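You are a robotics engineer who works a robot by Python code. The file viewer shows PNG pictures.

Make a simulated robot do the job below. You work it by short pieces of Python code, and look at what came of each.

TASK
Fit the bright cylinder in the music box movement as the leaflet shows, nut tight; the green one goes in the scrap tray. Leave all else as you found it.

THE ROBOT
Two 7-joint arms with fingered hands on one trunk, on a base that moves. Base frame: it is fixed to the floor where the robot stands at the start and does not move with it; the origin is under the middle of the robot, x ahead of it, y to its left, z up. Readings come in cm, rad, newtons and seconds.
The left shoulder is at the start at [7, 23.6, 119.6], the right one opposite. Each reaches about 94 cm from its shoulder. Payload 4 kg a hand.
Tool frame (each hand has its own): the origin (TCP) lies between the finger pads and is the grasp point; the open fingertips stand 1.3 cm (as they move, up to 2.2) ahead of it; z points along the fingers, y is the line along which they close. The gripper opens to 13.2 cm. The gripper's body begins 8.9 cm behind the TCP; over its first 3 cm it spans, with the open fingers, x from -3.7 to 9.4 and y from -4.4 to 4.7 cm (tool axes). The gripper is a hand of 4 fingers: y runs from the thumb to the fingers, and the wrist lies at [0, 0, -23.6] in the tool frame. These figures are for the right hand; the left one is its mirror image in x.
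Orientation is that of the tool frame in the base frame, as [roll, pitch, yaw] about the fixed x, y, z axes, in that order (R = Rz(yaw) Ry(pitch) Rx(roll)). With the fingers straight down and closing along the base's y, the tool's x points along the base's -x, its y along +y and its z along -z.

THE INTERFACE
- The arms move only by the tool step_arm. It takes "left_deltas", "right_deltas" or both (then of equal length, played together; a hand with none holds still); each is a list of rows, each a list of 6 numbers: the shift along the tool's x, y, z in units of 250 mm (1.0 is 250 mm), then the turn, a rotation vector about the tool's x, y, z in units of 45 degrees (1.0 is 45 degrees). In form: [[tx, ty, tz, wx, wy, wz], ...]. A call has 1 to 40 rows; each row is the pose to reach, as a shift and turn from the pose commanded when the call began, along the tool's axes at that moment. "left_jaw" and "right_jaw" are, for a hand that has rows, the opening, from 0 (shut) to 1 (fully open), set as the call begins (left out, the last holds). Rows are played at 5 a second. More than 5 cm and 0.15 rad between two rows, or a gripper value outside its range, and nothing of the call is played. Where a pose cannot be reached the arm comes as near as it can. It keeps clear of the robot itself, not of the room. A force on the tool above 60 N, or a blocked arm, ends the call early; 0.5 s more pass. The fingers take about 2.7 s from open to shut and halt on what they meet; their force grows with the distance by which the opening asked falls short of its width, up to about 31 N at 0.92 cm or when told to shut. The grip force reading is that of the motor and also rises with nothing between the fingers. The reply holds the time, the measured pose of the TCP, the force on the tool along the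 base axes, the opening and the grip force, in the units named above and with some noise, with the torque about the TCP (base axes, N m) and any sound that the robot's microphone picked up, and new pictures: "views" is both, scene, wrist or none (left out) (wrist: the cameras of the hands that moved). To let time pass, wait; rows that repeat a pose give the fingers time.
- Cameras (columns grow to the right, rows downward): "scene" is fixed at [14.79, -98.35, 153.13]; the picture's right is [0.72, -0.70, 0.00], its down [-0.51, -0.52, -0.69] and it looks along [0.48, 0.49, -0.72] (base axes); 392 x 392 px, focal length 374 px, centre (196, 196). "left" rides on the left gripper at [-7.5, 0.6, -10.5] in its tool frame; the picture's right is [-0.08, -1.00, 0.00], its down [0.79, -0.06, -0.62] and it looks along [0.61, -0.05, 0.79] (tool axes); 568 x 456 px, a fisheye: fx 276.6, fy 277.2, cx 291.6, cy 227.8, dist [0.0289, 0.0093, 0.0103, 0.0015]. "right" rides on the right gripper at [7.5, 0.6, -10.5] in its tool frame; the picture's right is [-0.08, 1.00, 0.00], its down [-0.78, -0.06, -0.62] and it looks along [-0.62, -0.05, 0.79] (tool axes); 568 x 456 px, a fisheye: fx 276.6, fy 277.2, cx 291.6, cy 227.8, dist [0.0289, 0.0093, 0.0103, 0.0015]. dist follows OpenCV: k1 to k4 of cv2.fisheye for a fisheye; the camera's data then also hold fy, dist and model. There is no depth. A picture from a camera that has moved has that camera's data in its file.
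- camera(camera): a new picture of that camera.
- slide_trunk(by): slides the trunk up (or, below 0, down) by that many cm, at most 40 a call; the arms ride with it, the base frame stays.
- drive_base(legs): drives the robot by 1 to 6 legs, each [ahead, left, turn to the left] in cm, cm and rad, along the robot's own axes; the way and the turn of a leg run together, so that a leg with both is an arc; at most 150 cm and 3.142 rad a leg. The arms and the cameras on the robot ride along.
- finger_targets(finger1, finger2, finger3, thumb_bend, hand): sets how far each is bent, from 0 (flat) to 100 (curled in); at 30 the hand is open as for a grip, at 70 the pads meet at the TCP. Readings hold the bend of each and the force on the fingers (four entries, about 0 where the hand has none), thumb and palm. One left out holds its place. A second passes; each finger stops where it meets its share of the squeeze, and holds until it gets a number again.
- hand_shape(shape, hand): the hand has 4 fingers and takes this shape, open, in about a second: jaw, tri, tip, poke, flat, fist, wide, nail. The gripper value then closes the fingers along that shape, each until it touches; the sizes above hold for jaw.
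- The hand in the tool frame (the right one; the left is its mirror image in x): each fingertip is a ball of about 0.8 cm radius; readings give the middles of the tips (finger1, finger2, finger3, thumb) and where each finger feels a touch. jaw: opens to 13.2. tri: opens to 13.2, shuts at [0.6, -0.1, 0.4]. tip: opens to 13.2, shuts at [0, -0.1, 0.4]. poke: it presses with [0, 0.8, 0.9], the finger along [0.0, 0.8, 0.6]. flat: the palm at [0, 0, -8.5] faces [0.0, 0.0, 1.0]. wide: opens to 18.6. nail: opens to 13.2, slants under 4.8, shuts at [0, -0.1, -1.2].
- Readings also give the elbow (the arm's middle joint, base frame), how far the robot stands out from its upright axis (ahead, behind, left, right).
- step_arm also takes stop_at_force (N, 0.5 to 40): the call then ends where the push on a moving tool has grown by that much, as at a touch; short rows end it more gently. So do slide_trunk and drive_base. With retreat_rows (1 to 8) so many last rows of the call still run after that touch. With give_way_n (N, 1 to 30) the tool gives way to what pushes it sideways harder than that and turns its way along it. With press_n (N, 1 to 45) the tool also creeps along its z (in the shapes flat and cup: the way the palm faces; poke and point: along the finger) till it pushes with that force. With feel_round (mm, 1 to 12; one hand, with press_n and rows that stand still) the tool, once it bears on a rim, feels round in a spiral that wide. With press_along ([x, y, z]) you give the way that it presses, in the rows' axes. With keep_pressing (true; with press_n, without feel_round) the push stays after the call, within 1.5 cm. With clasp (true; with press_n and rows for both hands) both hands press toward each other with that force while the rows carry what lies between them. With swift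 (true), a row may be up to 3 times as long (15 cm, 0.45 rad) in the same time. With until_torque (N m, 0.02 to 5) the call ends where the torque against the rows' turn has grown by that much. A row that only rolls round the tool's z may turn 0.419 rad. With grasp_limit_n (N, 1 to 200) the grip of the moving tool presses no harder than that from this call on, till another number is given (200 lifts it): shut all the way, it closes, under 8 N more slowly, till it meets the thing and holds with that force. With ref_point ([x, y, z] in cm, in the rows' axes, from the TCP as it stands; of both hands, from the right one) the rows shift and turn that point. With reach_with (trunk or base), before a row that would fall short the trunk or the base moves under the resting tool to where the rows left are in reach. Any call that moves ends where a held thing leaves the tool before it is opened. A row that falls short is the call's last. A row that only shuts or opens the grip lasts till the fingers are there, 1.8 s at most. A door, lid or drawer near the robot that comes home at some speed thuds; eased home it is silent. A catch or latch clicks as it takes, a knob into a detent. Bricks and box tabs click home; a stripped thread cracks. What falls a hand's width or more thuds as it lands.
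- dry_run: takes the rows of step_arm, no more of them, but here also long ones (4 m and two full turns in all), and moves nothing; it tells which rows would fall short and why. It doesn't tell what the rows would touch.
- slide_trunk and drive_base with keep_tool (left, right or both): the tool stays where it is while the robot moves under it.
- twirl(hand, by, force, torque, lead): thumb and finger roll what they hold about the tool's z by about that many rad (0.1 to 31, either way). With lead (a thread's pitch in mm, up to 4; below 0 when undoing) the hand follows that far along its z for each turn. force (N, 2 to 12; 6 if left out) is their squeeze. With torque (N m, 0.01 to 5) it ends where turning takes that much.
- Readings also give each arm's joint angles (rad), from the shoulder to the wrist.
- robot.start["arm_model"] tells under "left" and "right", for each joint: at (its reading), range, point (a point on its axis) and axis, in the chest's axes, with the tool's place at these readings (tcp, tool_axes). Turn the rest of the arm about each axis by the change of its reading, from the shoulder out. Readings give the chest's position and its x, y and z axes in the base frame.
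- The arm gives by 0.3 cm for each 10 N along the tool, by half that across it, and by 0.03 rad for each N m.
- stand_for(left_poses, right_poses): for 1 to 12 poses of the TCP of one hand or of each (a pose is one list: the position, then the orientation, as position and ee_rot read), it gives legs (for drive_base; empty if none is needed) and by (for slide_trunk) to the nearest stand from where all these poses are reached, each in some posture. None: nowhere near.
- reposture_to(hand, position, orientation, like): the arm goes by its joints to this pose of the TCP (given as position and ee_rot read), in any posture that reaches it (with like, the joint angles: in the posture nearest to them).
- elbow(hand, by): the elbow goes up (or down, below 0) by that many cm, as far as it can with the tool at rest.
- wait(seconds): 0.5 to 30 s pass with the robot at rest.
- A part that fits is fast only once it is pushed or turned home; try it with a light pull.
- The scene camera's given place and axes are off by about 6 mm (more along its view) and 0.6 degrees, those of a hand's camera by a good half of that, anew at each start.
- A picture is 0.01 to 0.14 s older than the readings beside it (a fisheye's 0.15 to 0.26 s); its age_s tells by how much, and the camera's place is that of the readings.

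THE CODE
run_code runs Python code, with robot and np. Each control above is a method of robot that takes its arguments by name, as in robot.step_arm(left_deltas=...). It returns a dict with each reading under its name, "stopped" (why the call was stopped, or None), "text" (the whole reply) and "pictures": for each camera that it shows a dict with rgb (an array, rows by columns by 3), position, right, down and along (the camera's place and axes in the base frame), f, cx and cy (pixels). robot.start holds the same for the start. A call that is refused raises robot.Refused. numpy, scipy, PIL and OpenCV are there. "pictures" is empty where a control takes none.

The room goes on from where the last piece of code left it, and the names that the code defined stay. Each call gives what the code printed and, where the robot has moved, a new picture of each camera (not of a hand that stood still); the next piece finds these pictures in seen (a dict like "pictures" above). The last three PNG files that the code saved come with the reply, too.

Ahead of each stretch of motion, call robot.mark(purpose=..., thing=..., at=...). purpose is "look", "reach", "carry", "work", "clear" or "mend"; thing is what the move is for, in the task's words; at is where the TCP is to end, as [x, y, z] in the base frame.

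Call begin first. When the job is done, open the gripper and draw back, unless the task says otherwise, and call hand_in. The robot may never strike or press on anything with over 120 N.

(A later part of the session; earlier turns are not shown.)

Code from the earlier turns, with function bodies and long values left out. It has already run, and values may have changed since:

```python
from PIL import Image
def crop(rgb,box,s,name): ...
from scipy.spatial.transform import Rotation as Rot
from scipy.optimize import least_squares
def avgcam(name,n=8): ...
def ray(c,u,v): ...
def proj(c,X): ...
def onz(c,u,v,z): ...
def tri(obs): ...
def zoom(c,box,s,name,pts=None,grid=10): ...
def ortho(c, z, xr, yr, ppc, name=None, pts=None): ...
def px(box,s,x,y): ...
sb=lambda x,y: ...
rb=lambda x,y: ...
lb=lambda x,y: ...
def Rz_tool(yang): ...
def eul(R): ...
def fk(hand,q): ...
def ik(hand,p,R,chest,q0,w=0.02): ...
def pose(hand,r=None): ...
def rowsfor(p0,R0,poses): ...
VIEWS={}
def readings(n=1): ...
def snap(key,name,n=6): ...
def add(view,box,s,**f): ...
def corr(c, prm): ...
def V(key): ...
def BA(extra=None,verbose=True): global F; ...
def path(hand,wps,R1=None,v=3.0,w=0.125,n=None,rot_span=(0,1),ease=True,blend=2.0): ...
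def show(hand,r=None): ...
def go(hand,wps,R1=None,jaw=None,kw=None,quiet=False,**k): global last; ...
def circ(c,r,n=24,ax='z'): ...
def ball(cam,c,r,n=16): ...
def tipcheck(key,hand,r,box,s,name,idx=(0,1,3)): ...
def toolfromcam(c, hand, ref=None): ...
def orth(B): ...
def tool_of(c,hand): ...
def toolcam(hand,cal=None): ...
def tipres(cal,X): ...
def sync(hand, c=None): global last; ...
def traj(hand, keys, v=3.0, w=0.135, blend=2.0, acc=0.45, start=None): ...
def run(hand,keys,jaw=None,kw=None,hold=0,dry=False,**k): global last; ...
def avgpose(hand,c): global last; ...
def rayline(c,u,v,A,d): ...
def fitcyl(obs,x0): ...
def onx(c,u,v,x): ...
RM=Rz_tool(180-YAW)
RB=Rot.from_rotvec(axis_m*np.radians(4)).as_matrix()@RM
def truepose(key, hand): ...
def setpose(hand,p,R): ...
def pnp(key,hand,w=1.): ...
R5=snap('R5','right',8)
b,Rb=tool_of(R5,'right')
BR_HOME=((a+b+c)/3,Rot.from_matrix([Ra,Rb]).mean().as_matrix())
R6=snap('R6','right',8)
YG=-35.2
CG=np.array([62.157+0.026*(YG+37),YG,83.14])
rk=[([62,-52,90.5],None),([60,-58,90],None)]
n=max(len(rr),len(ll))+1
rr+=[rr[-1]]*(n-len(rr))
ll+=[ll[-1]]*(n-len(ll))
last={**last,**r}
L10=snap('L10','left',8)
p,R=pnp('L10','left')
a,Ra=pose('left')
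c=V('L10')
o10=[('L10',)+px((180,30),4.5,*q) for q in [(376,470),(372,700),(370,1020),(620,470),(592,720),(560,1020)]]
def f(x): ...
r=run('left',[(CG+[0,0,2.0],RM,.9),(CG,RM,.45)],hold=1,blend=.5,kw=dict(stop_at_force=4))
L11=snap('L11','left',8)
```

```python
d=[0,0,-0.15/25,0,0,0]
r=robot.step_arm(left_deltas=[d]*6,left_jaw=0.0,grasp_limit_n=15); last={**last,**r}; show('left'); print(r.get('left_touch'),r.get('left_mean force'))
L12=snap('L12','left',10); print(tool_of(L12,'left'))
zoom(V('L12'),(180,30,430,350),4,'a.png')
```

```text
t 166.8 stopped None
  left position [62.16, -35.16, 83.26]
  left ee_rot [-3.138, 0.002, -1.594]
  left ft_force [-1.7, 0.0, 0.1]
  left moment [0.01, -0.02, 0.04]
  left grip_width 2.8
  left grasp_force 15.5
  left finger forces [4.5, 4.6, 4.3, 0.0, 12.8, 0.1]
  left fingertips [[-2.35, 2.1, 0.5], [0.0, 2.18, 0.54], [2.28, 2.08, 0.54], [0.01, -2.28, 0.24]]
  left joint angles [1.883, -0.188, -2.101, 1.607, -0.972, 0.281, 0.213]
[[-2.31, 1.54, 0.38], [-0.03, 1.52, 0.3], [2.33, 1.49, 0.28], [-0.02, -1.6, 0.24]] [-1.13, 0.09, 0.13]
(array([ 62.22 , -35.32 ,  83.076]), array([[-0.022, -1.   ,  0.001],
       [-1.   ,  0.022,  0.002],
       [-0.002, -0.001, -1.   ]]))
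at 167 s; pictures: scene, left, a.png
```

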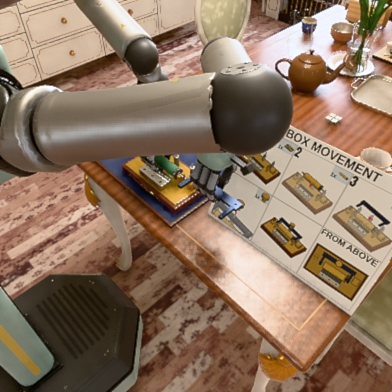

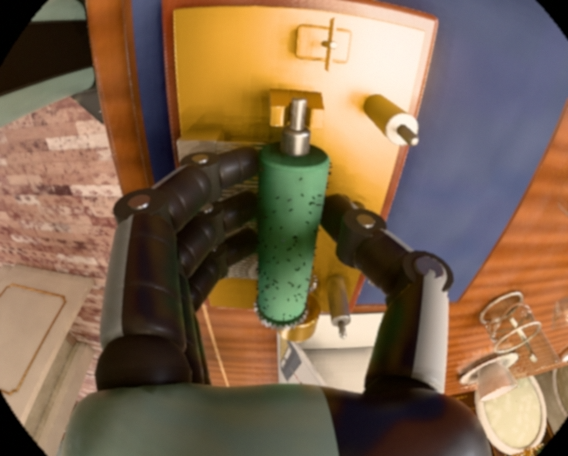

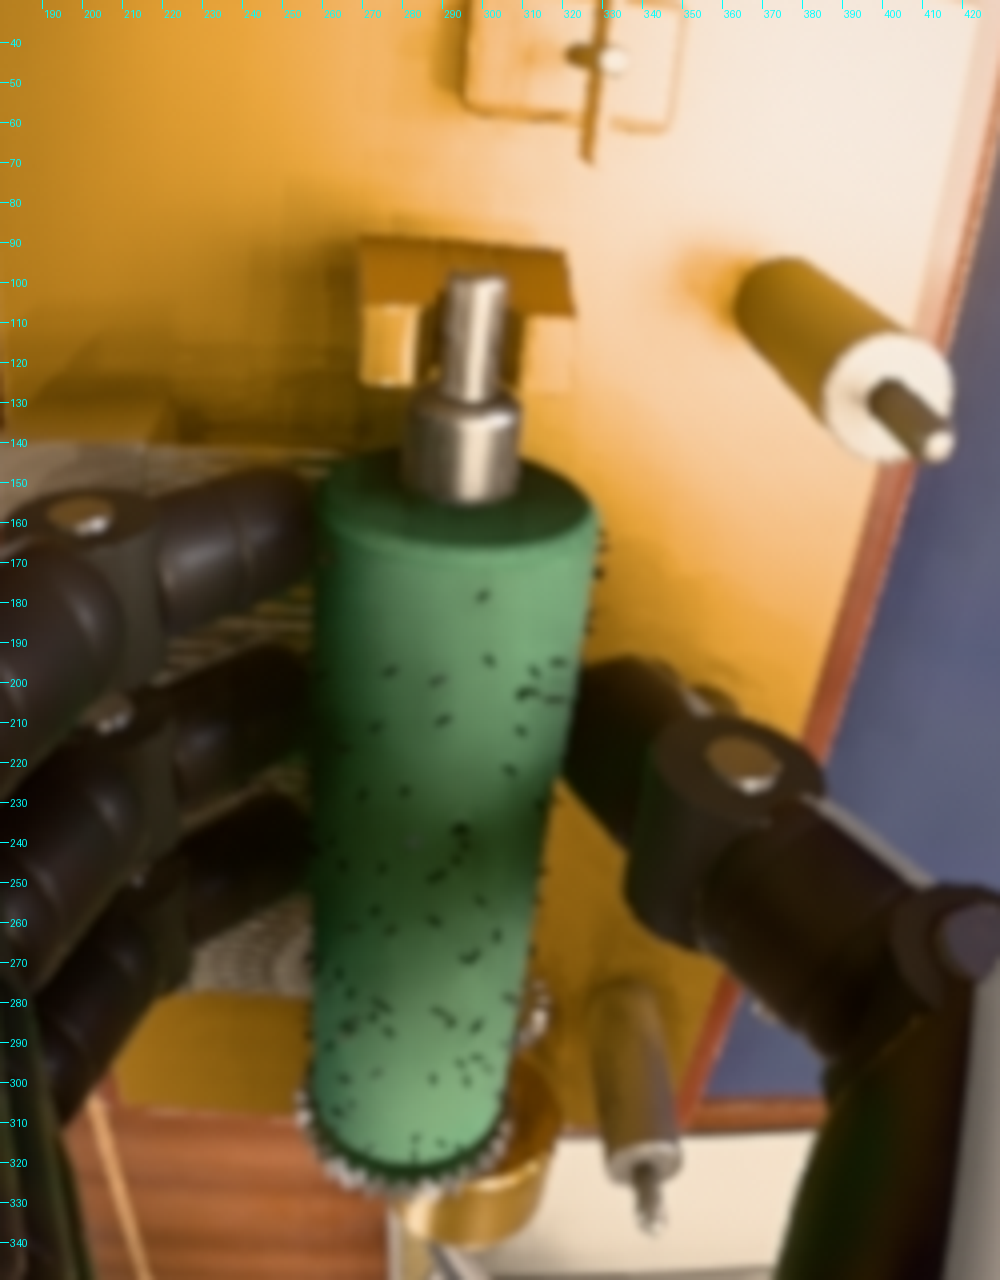

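```python
a,Ra=pose('left'); b,Rb=tool_of(L12,'left')
add('L12',(180,30),4,gov=(613,60),pinL=(937,443),pinR=(651,1222))
c,Rc=pnp('L12','left'); print(a,b,c)
CYL_HOME=((a+b+c)/3,Rot.from_matrix([Ra,Rb]).mean().as_matrix()); setpose('left',*CYL_HOME); print(CYL_HOME)
robot.mark(purpose='carry',thing='green cylinder to the scrap tray',at=[77,-7.8,79.2])
r=run('left',[(CYL_HOME[0]+[0.03,0,3.0],None)],v=0.48,kw=dict(stop_at_force=8))
L13=snap('L13','left',8); print(tool_of(L13,'left'))
zoom(V('L13'),(180,30,430,350),4,'a.png')
ims=[ortho(V('L8'),79.5,(70,85),(-22,3),25),ortho(V('R2'),79.5,(70,85),(-22,3),25),ortho(V('S0'),79.5,(70,85),(-22,3),25),ortho(V('L1'),79.5,(70,85),(-22,3),25),ortho(V('L4'),79.5,(70,85),(-22,3),25),ortho(V('L7'),79.5,(70,85),(-22,3),25)]
o=Image.new('RGB',(1250,1125))
for i,im in enumerate(ims): o.paste(im,((i%2)*625,(i//2)*375))
o.save('b.png')
```

```text
pnp [ 0.046 -0.066 -0.052 -0.     0.     0.   ] rms px 1.0001911931597862
[ 62.16 -35.16  83.26] [ 62.22  -35.32   83.076] [ 62.264 -35.238  83.079]
(array([ 62.215, -35.24 ,  83.138]), array([[-0.022, -1.   ,  0.002],
       [-1.   ,  0.022,  0.002],
       [-0.002, -0.002, -1.   ]]))
t 168.9 stopped None
  left position [62.05, -35.14, 86.25]
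  left ee_rot [-3.14, 0.004, -1.594]
  left ft_force [0.3, -0.5, -2.2]
  left moment [0.02, 0.0, 0.01]
  left grip_width 2.75
  left grasp_force 14.7
  left finger forces [4.8, 4.2, 4.4, 0.0, 13.7, 0.0]
  left fingertips [[-2.22, 1.98, 0.53], [0.0, 2.18, 0.54], [2.28, 2.08, 0.54], [0.01, -2.28, 0.24]]
  left joint angles [1.936, -0.168, -2.054, 1.632, -1.007, 0.323, 0.216]
  left_touch [[-2.32, 1.45, 0.31], [-0.03, 1.53, 0.37], [2.27, 1.53, 0.44], [0.01, -1.6, 0.32]]
(array([ 62.129, -35.291,  86.158]), array([[-0.025, -1.   ,  0.001],
       [-1.   ,  0.025,  0.003],
       [-0.003, -0.001, -1.   ]]))
at 169 s; pictures: scene, left, a.png, b.png
```

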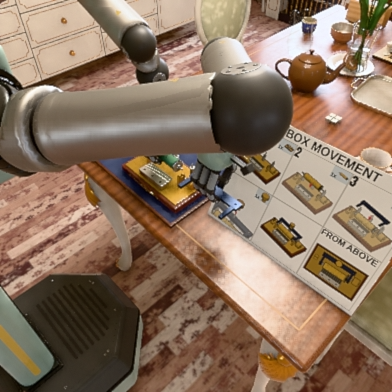

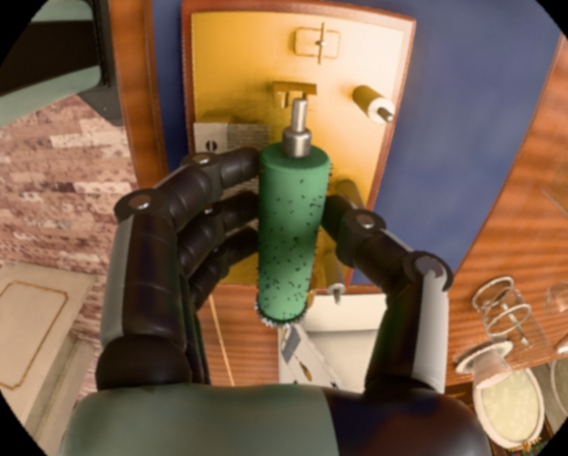

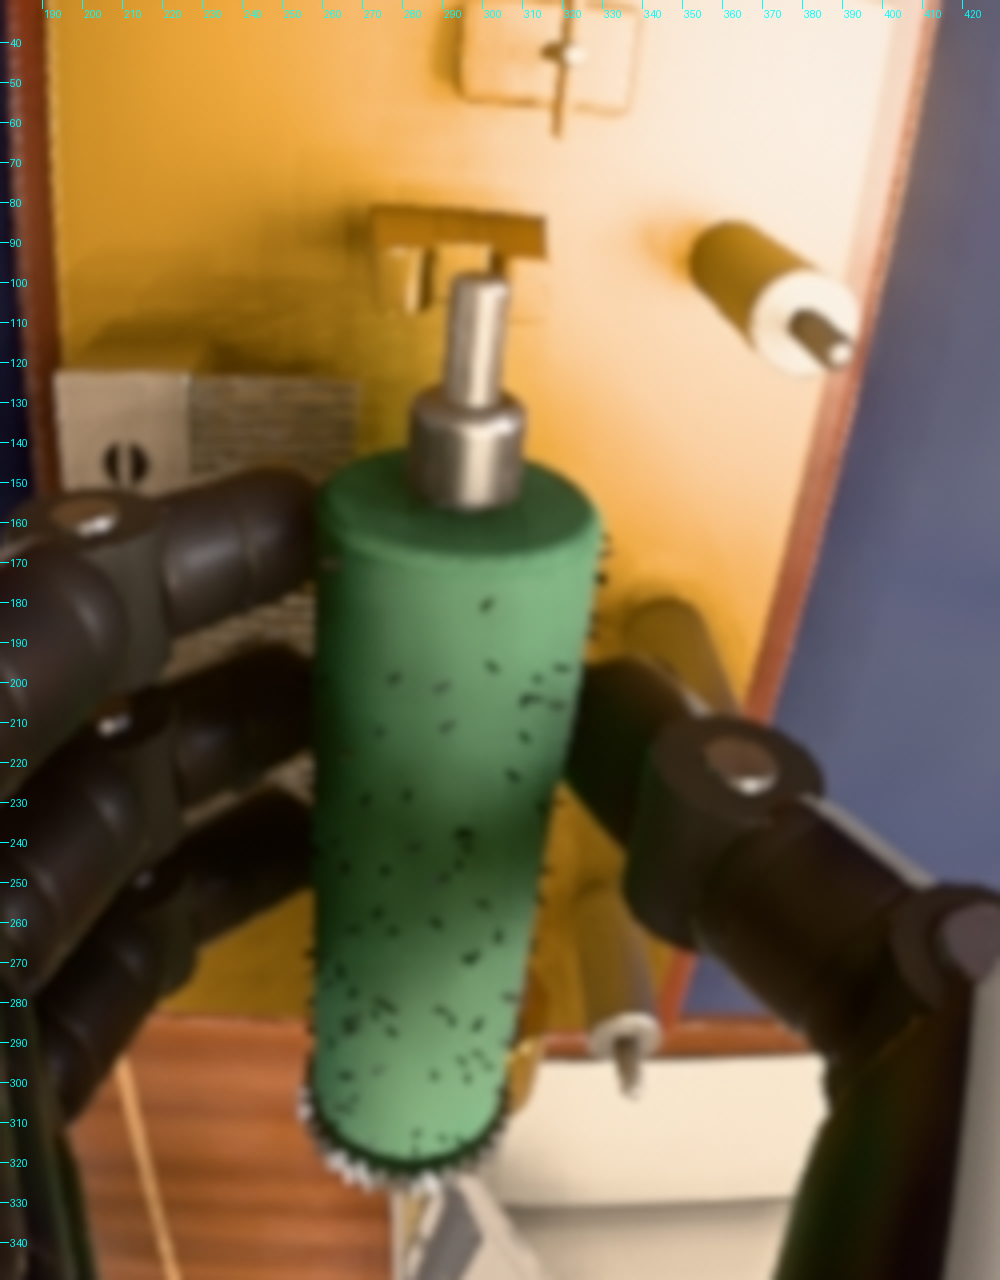

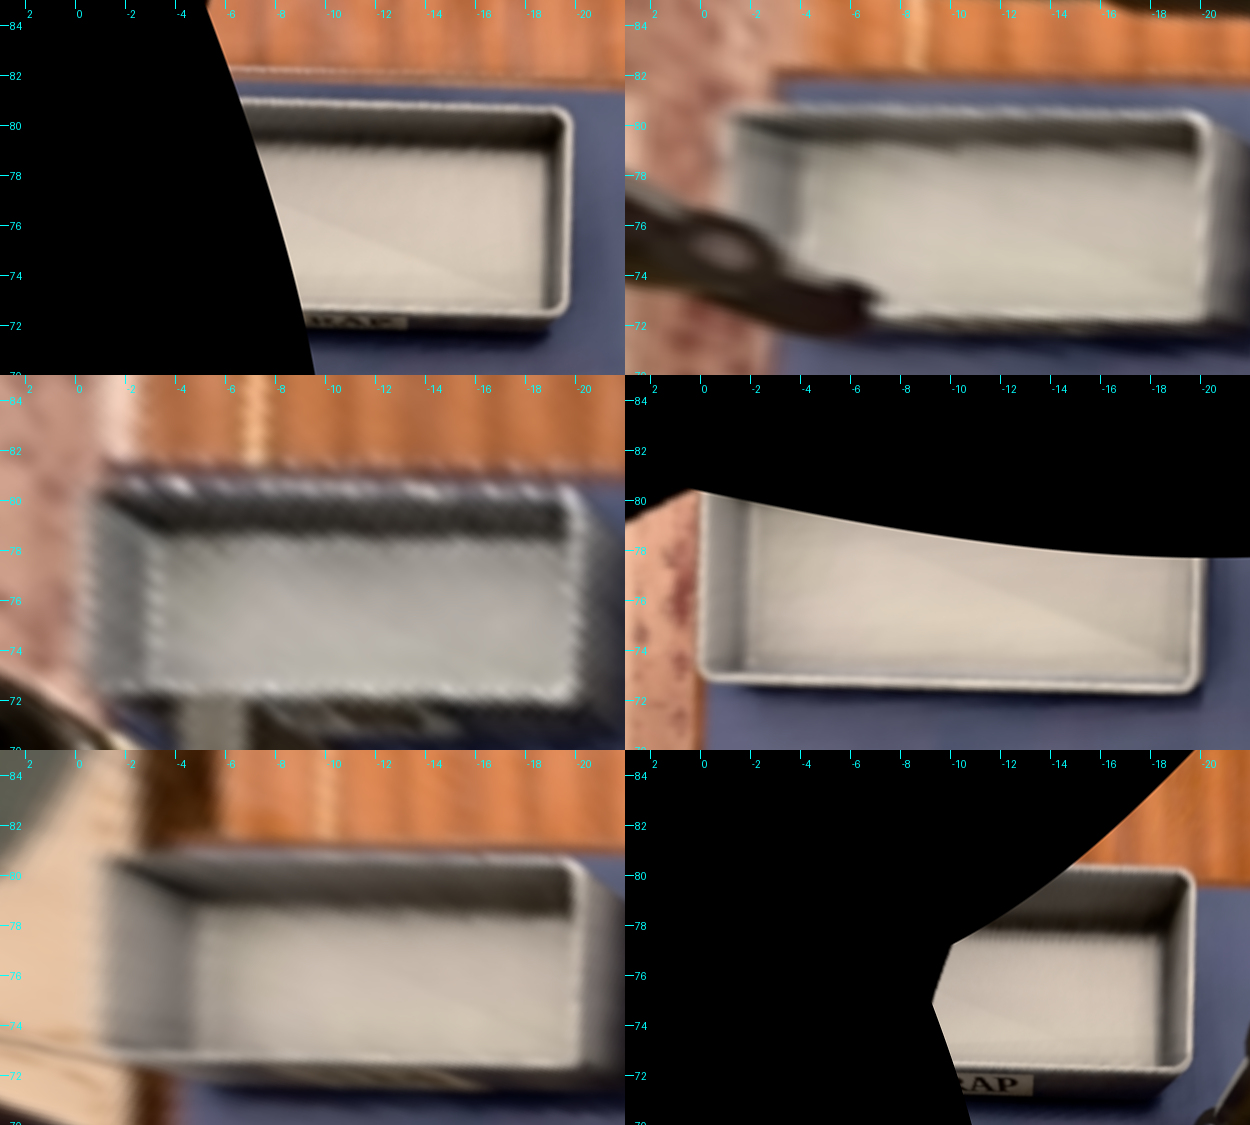

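```python
avgpose('left',L13); p,_=pose('left')
TR=np.array([76.72,-8.2,79.1])
keys=[([p[0],p[1],89.3],None,1.5),([TR[0],TR[1],88.5],RB,3.2),(TR+[0,0,3.2],RB,1.8)]
run('left',keys,dry=True,blend=2.5)
r=run('left',keys,blend=2.5,hold=1)
L14=snap('L14','left',6); print(tool_of(L14,'left'))
ortho(V('L14'),79.3,(68,85),(-23,3),40,'a.png')
```

```text
17 rows every row is in reach
left fingertips at the last pose, as now bent (base frame): [[74.7, -5.8, 81.8], [74.6, -8.1, 81.9], [74.5, -10.4, 81.9], [79.0, -8.2, 81.7]]
t 172.7 stopped None
  left position [76.87, -8.03, 82.3]
  left ee_rot [3.071, 0.002, -1.588]
  left ft_force [0.7, 0.6, -1.5]
  left moment [0.01, -0.02, 0.04]
  left grip_width 2.75
  left grasp_force 14.9
  left finger forces [4.2, 4.2, 4.7, 0.0, 13.4, 0.1]
  left fingertips [[-2.22, 1.98, 0.53], [0.02, 1.98, 0.47], [2.25, 1.97, 0.52], [0.01, -2.28, 0.24]]
  left joint angles [1.785, 0.36, -2.19, 1.405, -1.1, 0.342, -0.538]
  left_touch [[-2.37, 1.48, 0.33], [0.0, 1.5, 0.32], [2.34, 1.45, 0.25], [0.05, -1.64, 0.3]]
(array([76.842, -8.075, 82.119]), array([[-0.017, -0.997, -0.071],
       [-1.   ,  0.017,  0.003],
       [-0.002,  0.071, -0.997]]))
at 173 s; pictures: scene, left, a.png
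```

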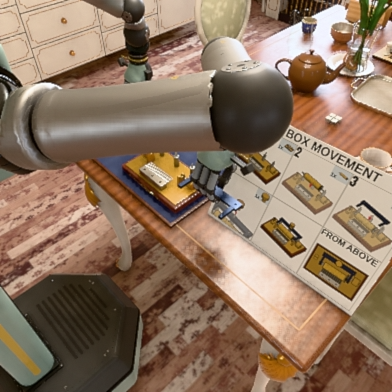

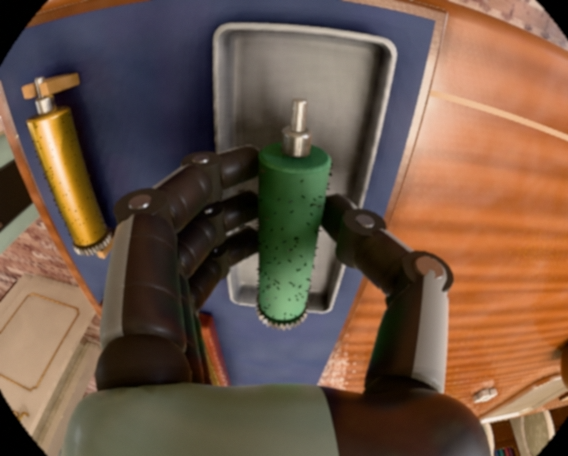

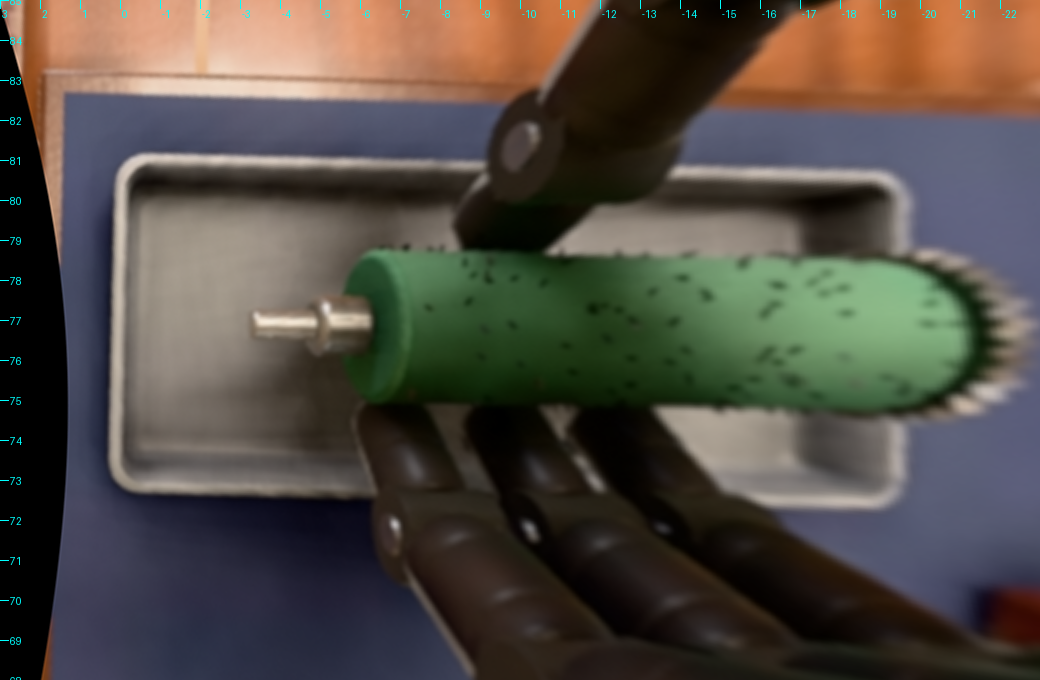

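```python
p,Rn=avgpose('left',L14)
r=run('left',[([76.83,-7.95,80.2],None,.5),([76.83,-7.95,78.6],None,.25)],blend=.3,kw=dict(stop_at_force=3))
L15=snap('L15','left',6); print(tool_of(L15,'left'))
```

```text
t 175.5 stopped stopped in row 11 (left hand): the force on the tool changed by as much as was asked; the commanded pose now lies on the row's line, as far along as the tool got
  left position [76.68, -8.16, 79.21]
  left ee_rot [3.071, 0.0, -1.588]
  left ft_force [0.5, -0.5, 1.1]
  left moment [0.01, -0.03, 0.01]
  left grip_width 2.77
  left grasp_force 15.0
  left finger forces [4.3, 4.1, 5.6, 0.1, 15.1, 0.0]
  left fingertips [[-2.22, 1.98, 0.53], [0.02, 1.98, 0.47], [2.25, 1.97, 0.52], [0.01, -2.28, 0.24]]
  left joint angles [1.728, 0.347, -2.201, 1.372, -1.065, 0.309, -0.545]
  stopped in row 11 (left hand) the force on the tool changed by as much as was asked; the commanded pose now lies on the row's line, as far along as the tool got
  left_touch [[-2.35, 1.54, 0.44], [-0.07, 1.57, 0.32], [2.24, 1.45, 0.3], [0.06, -1.71, 0.27]]
(array([76.791, -8.139, 79.038]), array([[-0.019, -0.997, -0.069],
       [-1.   ,  0.019,  0.002],
       [-0.001,  0.069, -0.998]]))
at 175 s; pictures: scene, left
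```

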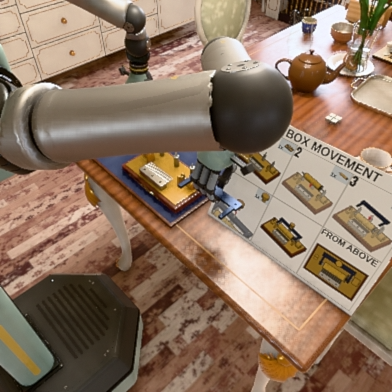

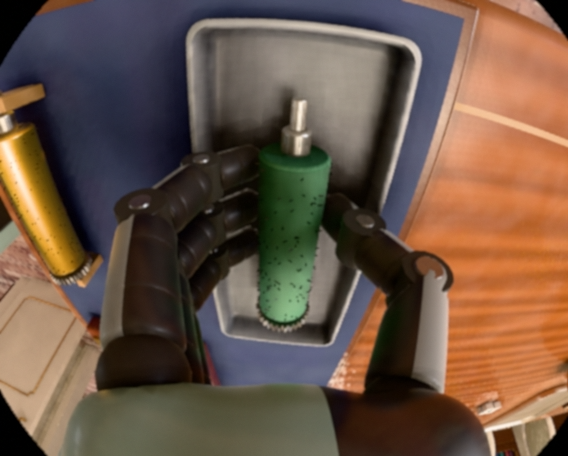

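```python
zoom(V('L14'),(0,60,140,280),5,'a.png')
zoom(V('L7'),(80,0,220,140),8,'b.png')
o8b=[('L8',)+px((160,0),4,*q) for q in [(145,20),(144,170),(326,20),(318,170)]]
o1b=[('L1',)+px((40,0),5,*q) for q in [(350,772),(600,772),(690,771),(560,906),(690,905)]]
o2b=[('R2',)+px((200,130),5,*q) for q in [(546,890),(549,950),(629,890),(626,970)]]
o0b=[('L0',)+px((240,0),4,*q) for q in [(390,37),(600,78),(800,131)]]
Y0=-9
BC=fitcyl(o8b+o1b+o2b+o0b,[60.8,79.3,.02,1.5])
```

```text
[60.793 79.354  0.017  1.538] [ 0.03  0.02  0.01  0.01 -0.   -0.03  0.01  0.04 -0.08 -0.02  0.03  0.05 -0.05  0.02  0.02 -0.03]
at 175 s; pictures: a.png, b.png
```

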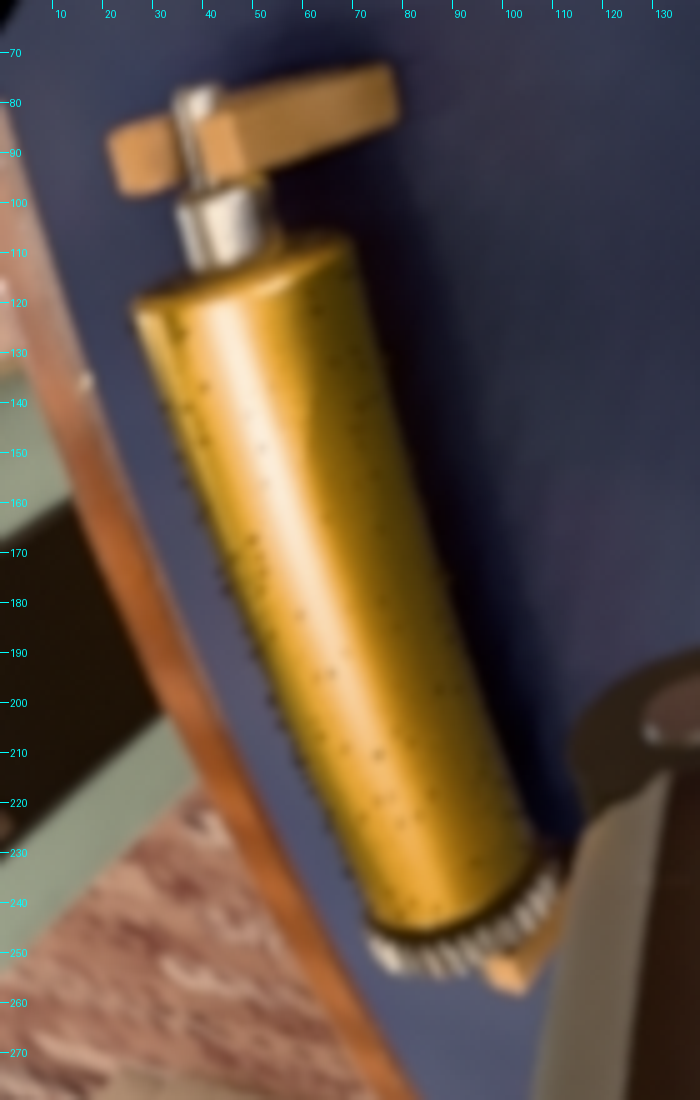

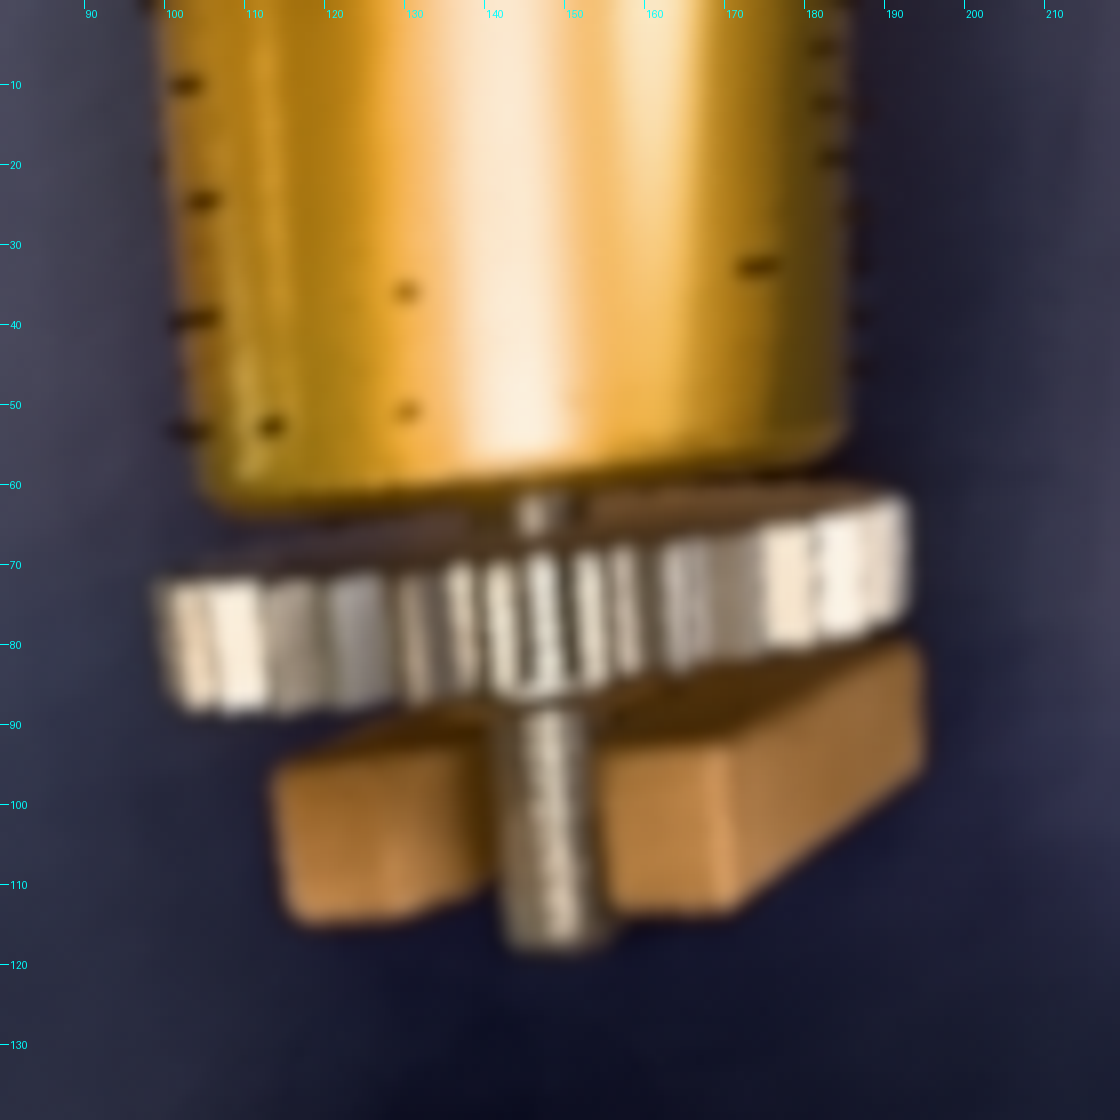

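```python
def online(c,u,v,A,d):
    r=ray(c,u,v); d=d/np.linalg.norm(d); M=np.stack([d,-r],1); t=np.linalg.lstsq(M,c['position']-A,rcond=None)[0]; return A+t[0]*d
A=np.array([BC[0],-9,BC[1]]); dB=np.array([BC[2],1,0])
tipB=online(V('L14'),*px((0,60),5,196,86),A,dB); print(tipB)
BY=-6.72; BGp=np.array([BC[0]+0.019*(BY+9),BY,BC[1]+0.30]); RC=Rz_tool(180-np.degrees(0.02)); print(BGp)
p,Rn=avgpose('left',L15)
robot.mark(purpose='clear',thing='green cylinder',at=[p[0],p[1],84.5])
rows=[[0]*6]*3+traj('left',[(p+[0,0,1.5],None,.6),(p+[0,0,6.0],None,1.8),(BGp+[0,0,6.2],RC,3.0),(BGp+[0,0,4.0],RC,1.2)],blend=2.2)
rows+=[rows[-1]]
print(len(rows))
r=robot.step_arm(left_deltas=rows,left_jaw=0.27); last={**last,**r}; show('left')
L16=snap('L16','left',10); print(tool_of(L16,'left'))
zoom(V('L16'),(180,30,420,310),4.5,'a.png')
```

```text
[60.924 -1.11  79.354]
[60.837 -6.72  79.654]
18
t 180.0 stopped None
  left position [60.72, -6.45, 83.78]
  left ee_rot [3.137, -0.007, -1.592]
  left ft_force [0.6, -0.7, -0.4]
  left moment [0.04, -0.01, 0.0]
  left grip_width 3.59
  left grasp_force 0.1
  left finger forces [0.0, 0.1, 0.0, 0.0, 0.1, 0.1]
  left fingertips [[-2.22, 2.66, 0.49], [0.01, 2.57, 0.42], [2.29, 2.56, 0.57], [0.05, -2.84, 0.4]]
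  left joint angles [1.869, 0.668, -2.14, 2.149, -1.121, -0.002, -0.175]
(array([60.779, -6.598, 83.758]), array([[-0.02 , -1.   , -0.002],
       [-1.   ,  0.02 , -0.006],
       [ 0.006,  0.002, -1.   ]]))
at 180 s; pictures: scene, left, a.png
```

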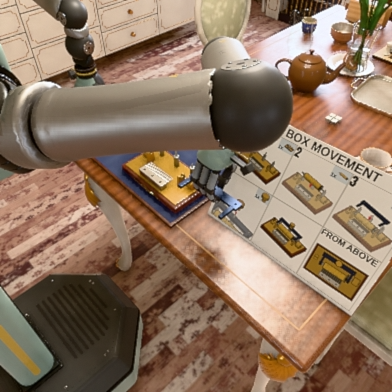

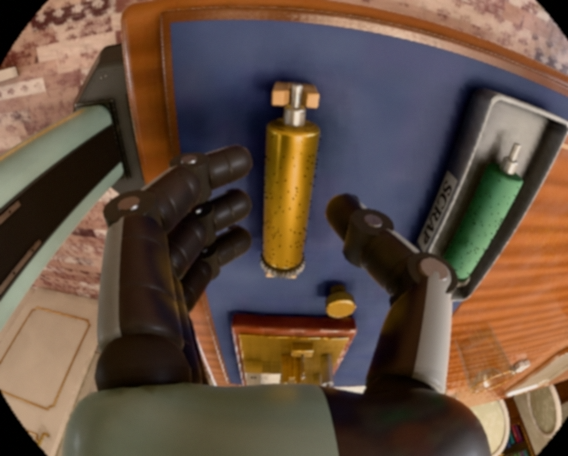

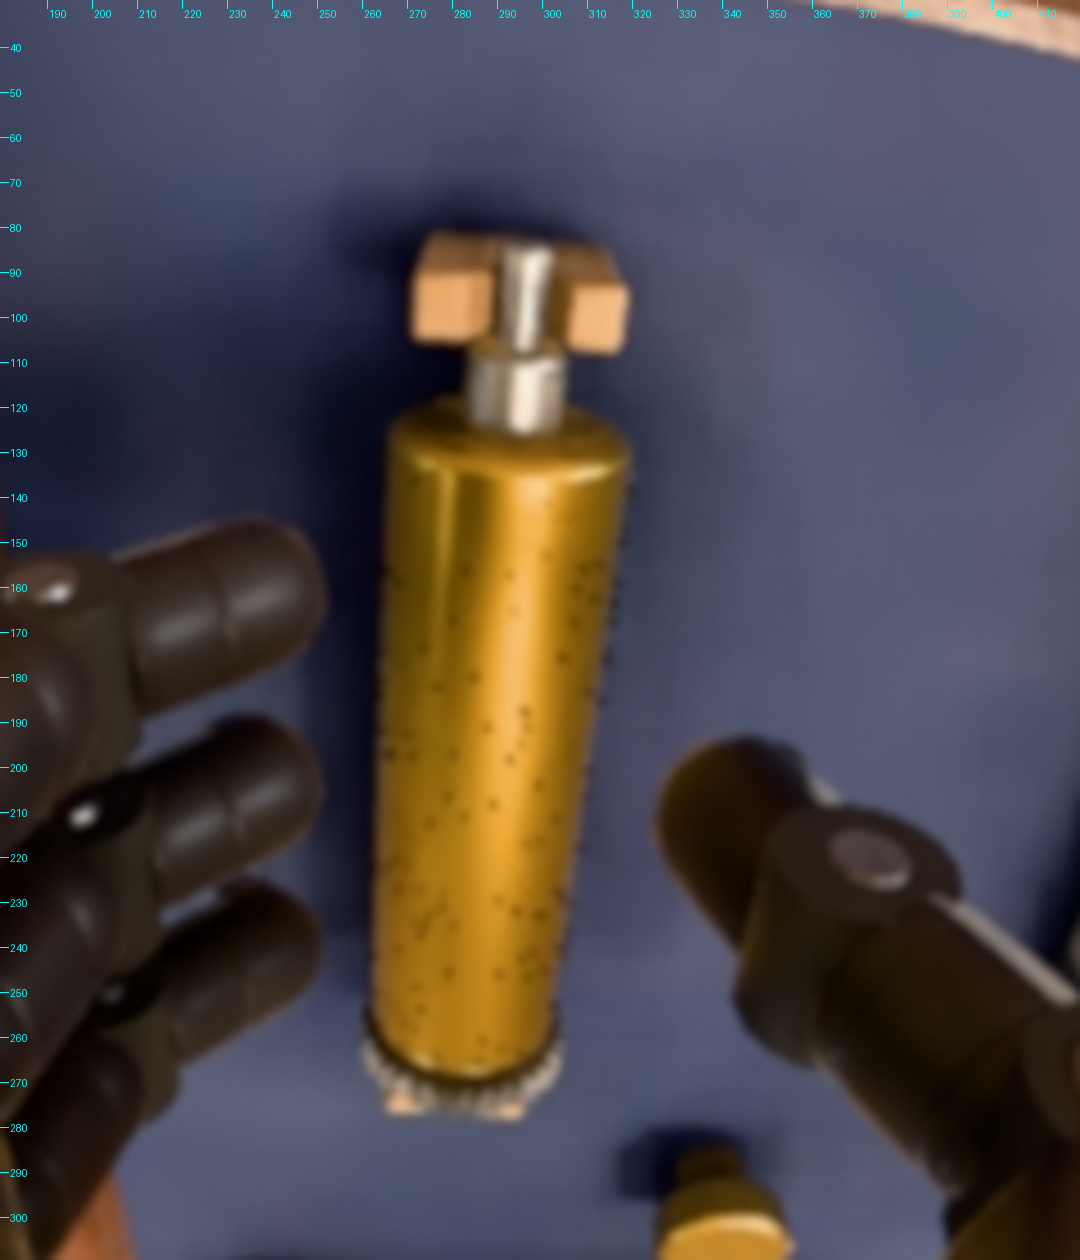

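```python
def cylfit(key,sil,ax,z0,zs=0.08,dims=None,slope_sd=0.004):
    # sil: silhouette px; ax: dict name->px of top-edge points. Returns axis point at y0, direction, and the y of the features
    c=V(key); y0=tool_of(VIEWS[key],'left')[0][1]
    rad={'tip':0.15,'col':0.55,'near':1.5,'far':1.5}
    def unp(x): 
        d=np.array([x[2],1,x[3]]); return np.array([x[0],y0,x[1]]),d/np.linalg.norm(d)
    def feats(x):
        A,d=unp(x); return {k:(online(c,*uv,A+[0,0,rad[k]],d)-A)@d for k,uv in ax.items()}
    def f(x):
        A,d=unp(x); r=[(abs(rayline(c,u,v,A,d))-1.52)/.025 for u,v in sil]+[(x[1]-z0)/zs,x[3]/slope_sd]
        if dims:
            t=feats(x); e=np.array([t[k]-dims[k] for k in t]); r+=list((e-e.mean())/.04)
        return r
    s=least_squares(f,[tool_of(VIEWS[key],'left')[0][0],z0,.02,0]); A,d=unp(s.x); t=feats(s.x)
    print(key,'A',A,'d',d,{k:round(v,2) for k,v in t.items()},'res',s.fun.round(1))
    return A,d,t
P45=lambda *q:px((180,30),4.5,*q); P4=lambda *q:px((180,30),4,*q)
A10,d10,t10=cylfit('L10',[P45(*q) for q in [(376,470),(372,700),(370,1020),(620,470),(592,720),(560,1020)]],dict(tip=P45(515,251),col=P45(505,368),near=P45(497,474),far=P45(467,1100)),82.84,.03)
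A12,d12,t12=cylfit('L12',[P4(*q) for q in [(315,510),(314,900),(313,1060),(599,520),(545,860),(510,1080)]],dict(tip=P4(478,272),col=P4(466,415),near=P4(455,552),far=P4(408,1168)),82.84,.03)
DIM={k:t10[k]-t10['near'] for k in t10}; print(DIM,{k:t12[k]-t12['near'] for k in t12})
A16,d16,t16=cylfit('L16',[P45(*q) for q in [(388,470),(378,720),(373,1000),(632,470),(594,720),(553,1000)]],dict(tip=P45(528,245),col=P45(518,358),near=P45(510,478),far=P45(465,1077)),79.35,.1,DIM)
def anchor(A,d,t): return A+d*np.mean([t[k]-DIM[k] for k in t])
N10,N12,N16=anchor(A10,d10,t10),anchor(A12,d12,t12),anchor(A16,d16,t16); print(N10,N12,N16)
p12,R12=truepose('L12','left'); INH=R12.T@(N12-p12); print('anchor in hand',INH,R12.T@d12)
p16,R16=truepose('L16','left')
RC=Rz_tool(180-np.degrees(d16[0])); tgt=N16-RC@np.array([INH[0],-0.03,INH[2]]); print(p16,tgt)
```

```text
L10 A [ 62.286 -35.239  82.845] d [ 0.019  1.    -0.002] {'tip': np.float64(5.43), 'col': np.float64(4.12), 'near': np.float64(3.13), 'far': np.float64(-6.94)} res [-0.9 -0.2  1.7 -0.7 -0.6  1.9  0.2 -0.5]
L12 A [ 62.299 -35.32   82.839] d [ 0.018  1.    -0.002] {'tip': np.float64(5.5), 'col': np.float64(4.16), 'near': np.float64(3.14), 'far': np.float64(-6.99)} res [-1.  -0.8  1.6 -0.9 -0.7  1.5 -0.  -0.5]
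{'tip': np.float64(2.3040202359299427), 'col': np.float64(0.9887523141858079), 'near': np.float64(0.0), 'far': np.float64(-10.072778782538533)} {'tip': np.float64(2.3610369068458685), 'col': np.float64(1.0293539992655805), 'near': np.float64(0.0), 'far': np.float64(-10.128436823058196)}
L16 A [60.796 -6.598 79.138] d [0.029 1.    0.006] {'tip': np.float64(5.26), 'col': np.float64(3.97), 'near': np.float64(2.79), 'far': np.float64(-7.09)} res [-0.   0.3 -0.8  0.7 -0.7 -0.5 -2.1  1.6  0.7  1.3 -3.4  1.4]
[ 62.345 -32.11   82.839] [ 62.355 -32.175  82.833] [60.88  -3.671 79.156]
anchor in hand [-3.064 -0.024  0.251] [-1.     0.004  0.004]
[60.779 -6.598 83.758] [60.762 -6.733 79.408]
at 180 s; pictures: none, as the robot has not moved
```

```python
setpose('left',p16,R16)
RC=Rz_tool(180-np.degrees(0.029)); tgt=np.array([60.77,-6.70,79.46])
robot.mark(purpose='reach',thing='bright cylinder',at=tgt.tolist())
r=run('left',[(tgt+[0,0,2.0],RC,.9),(tgt,RC,.5)],hold=1,blend=.5,kw=dict(stop_at_force=4))
L17=snap('L17','left',10); print(tool_of(L17,'left'))
zoom(V('L17'),(180,30,430,350),4,'a.png')
```

```text
t 182.4 stopped None
  left position [60.92, -6.69, 79.38]
  left ee_rot [-3.14, -0.001, -1.602]
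  left ft_force [0.2, -0.1, 0.6]
  left moment [0.01, 0.02, 0.02]
  left grip_width 3.59
  left grasp_force 0.0
  left finger forces [0.0, 0.0, 0.0, 0.0, 0.1, 0.1]
  left fingertips [[-2.22, 2.66, 0.49], [0.01, 2.57, 0.42], [2.29, 2.56, 0.57], [0.05, -2.84, 0.4]]
  left joint angles [1.77, 0.635, -2.169, 2.087, -1.072, -0.091, -0.213]
(array([60.809, -6.858, 79.324]), array([[-0.03 , -1.   ,  0.003],
       [-1.   ,  0.03 , -0.   ],
       [ 0.   , -0.003, -1.   ]]))
at 182 s; pictures: scene, left, a.png
```

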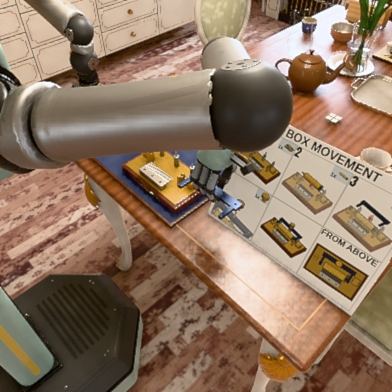

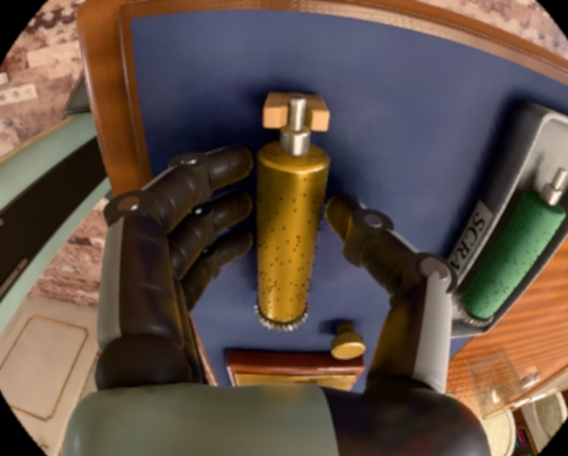

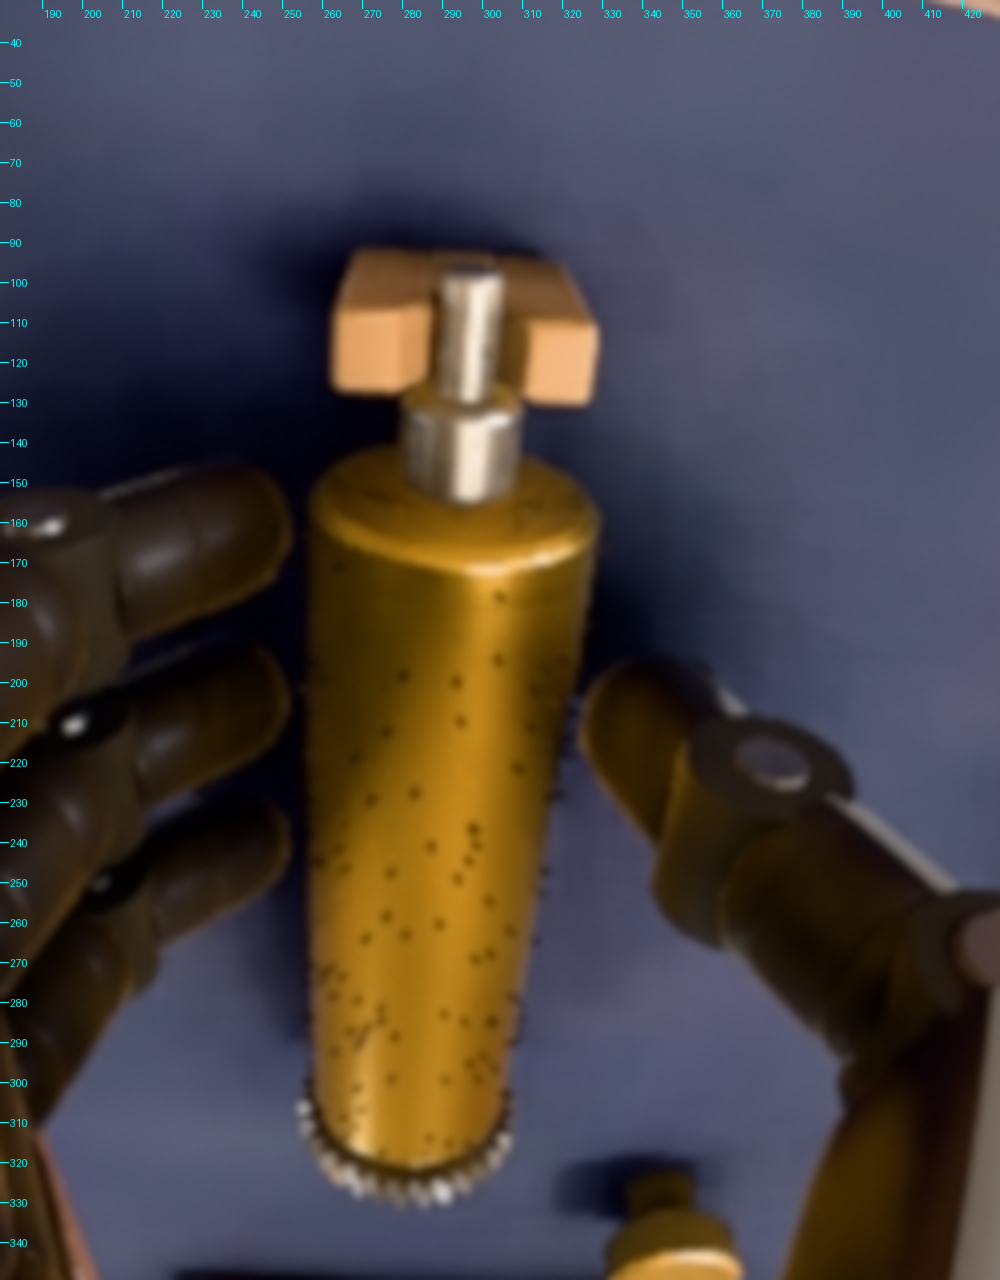

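```python
r=robot.step_arm(left_deltas=[[0]*6]*5,left_jaw=0.0,grasp_limit_n=15); last={**last,**r}; show('left'); print(r.get('left_touch'),r.get('left_mean force'))
assert r['left_grasp_force']>10 and 2.5<r['left_grip_width']<3.1
c=robot.camera(camera='left')['pictures']['left']; p,Rn=avgpose('left',c)
H=CYL_HOME[0]
robot.mark(purpose='carry',thing='bright cylinder into the movement',at=H.tolist())
keys=[(p+[0,0,2.0],None,.7),(p+[0,-1,9.0],None,2.5),(H+[0,0,5.6],CYL_HOME[1],3.0),(H+[0,0,2.0],CYL_HOME[1],1.0)]
run('left',keys,dry=True,blend=2.2)
r=run('left',keys,blend=2.2,hold=1)
L18=snap('L18','left',10); print(tool_of(L18,'left'))
zoom(V('L18'),(180,30,430,350),4,'a.png')
R8=snap('R8','right',8); zoom(V('R8'),(220,250,340,370),8,'b.png')
```

```text
t 184.0 stopped None
  left position [60.89, -6.69, 79.35]
  left ee_rot [-3.14, -0.001, -1.602]
  left ft_force [0.0, 0.0, 0.3]
  left moment [0.01, -0.02, 0.01]
  left grip_width 2.49
  left grasp_force 15.0
  left finger forces [4.4, 5.3, 4.8, 0.0, 13.7, 0.0]
  left fingertips [[-2.38, 2.2, 0.55], [-0.02, 2.06, 0.52], [2.28, 2.12, 0.41], [-0.01, -2.08, 0.39]]
  left joint angles [1.768, 0.635, -2.169, 2.087, -1.072, -0.093, -0.213]
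[[-2.26, 1.68, 0.44], [-0.01, 1.59, 0.34], [2.32, 1.59, 0.23], [0.0, -1.46, 0.14]] [-0.07, -0.06, 0.14]
Traceback (most recent call last):
  File "code42", line 3, in <module>
    assert r['left_grasp_force']>10 and 2.5<r['left_grip_width']<3.1
           ^^^^^^^^^^^^^^^^^^^^^^^^^^^^^^^^^^^^^^^^^^^^^^^^^^^^^^^^^
AssertionError
at 184 s; pictures: scene, left
```

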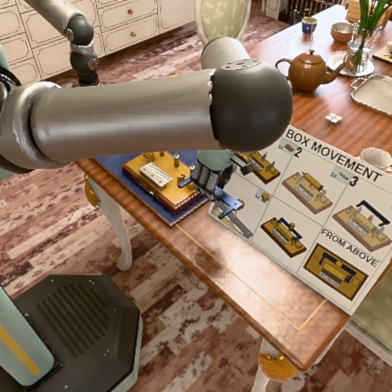

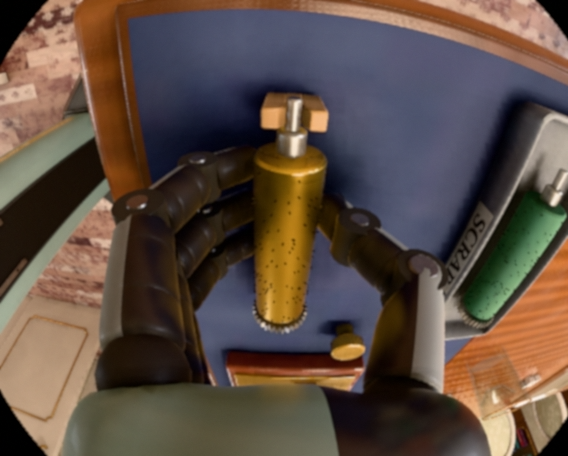

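```python
p,Rn=avgpose('left',seen['left'])
H=CYL_HOME[0]
robot.mark(purpose='carry',thing='bright cylinder into the movement',at=H.tolist())
keys=[(p+[0,0,2.0],None,.7),(p+[0,-1,9.0],None,2.5),(H+[0.1,0,5.6],CYL_HOME[1],3.0),(H+[0.1,0,2.0],CYL_HOME[1],1.0)]
run('left',keys,dry=True,blend=2.2)
r=run('left',keys,blend=2.2,hold=1)
L18=snap('L18','left',10); print(tool_of(L18,'left'))
zoom(V('L18'),(180,30,430,350),4,'a.png')
R8=snap('R8','right',8); zoom(V('R8'),(220,250,340,370),8,'b.png')
```

```text
20 rows every row is in reach
left fingertips at the last pose, as now bent (base frame): [[60.1, -32.8, 84.7], [60.1, -35.1, 84.7], [60.1, -37.4, 84.6], [64.3, -35.2, 84.8]]
t 188.3 stopped None
  left position [62.24, -35.21, 85.08]
  left ee_rot [3.141, 0.004, -1.592]
  left ft_force [-0.2, -0.9, -0.6]
  left moment [0.03, 0.02, 0.02]
  left grip_width 2.5
  left grasp_force 15.3
  left finger forces [4.3, 5.0, 4.4, 0.0, 12.8, 0.1]
  left fingertips [[-2.32, 2.08, 0.42], [-0.02, 2.06, 0.52], [2.28, 2.12, 0.41], [-0.01, -2.08, 0.39]]
  left joint angles [1.808, -0.134, -1.951, 1.588, -1.157, 0.227, 0.138]
  left_touch [[-2.3, 1.6, 0.25], [0.0, 1.48, 0.38], [2.29, 1.52, 0.34], [0.02, -1.48, 0.13]]
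(array([ 62.299, -35.315,  85.072]), array([[-0.023, -1.   , -0.001],
       [-1.   ,  0.023,  0.006],
       [-0.006,  0.001, -1.   ]]))
at 188 s; pictures: scene, left, a.png, b.png
```

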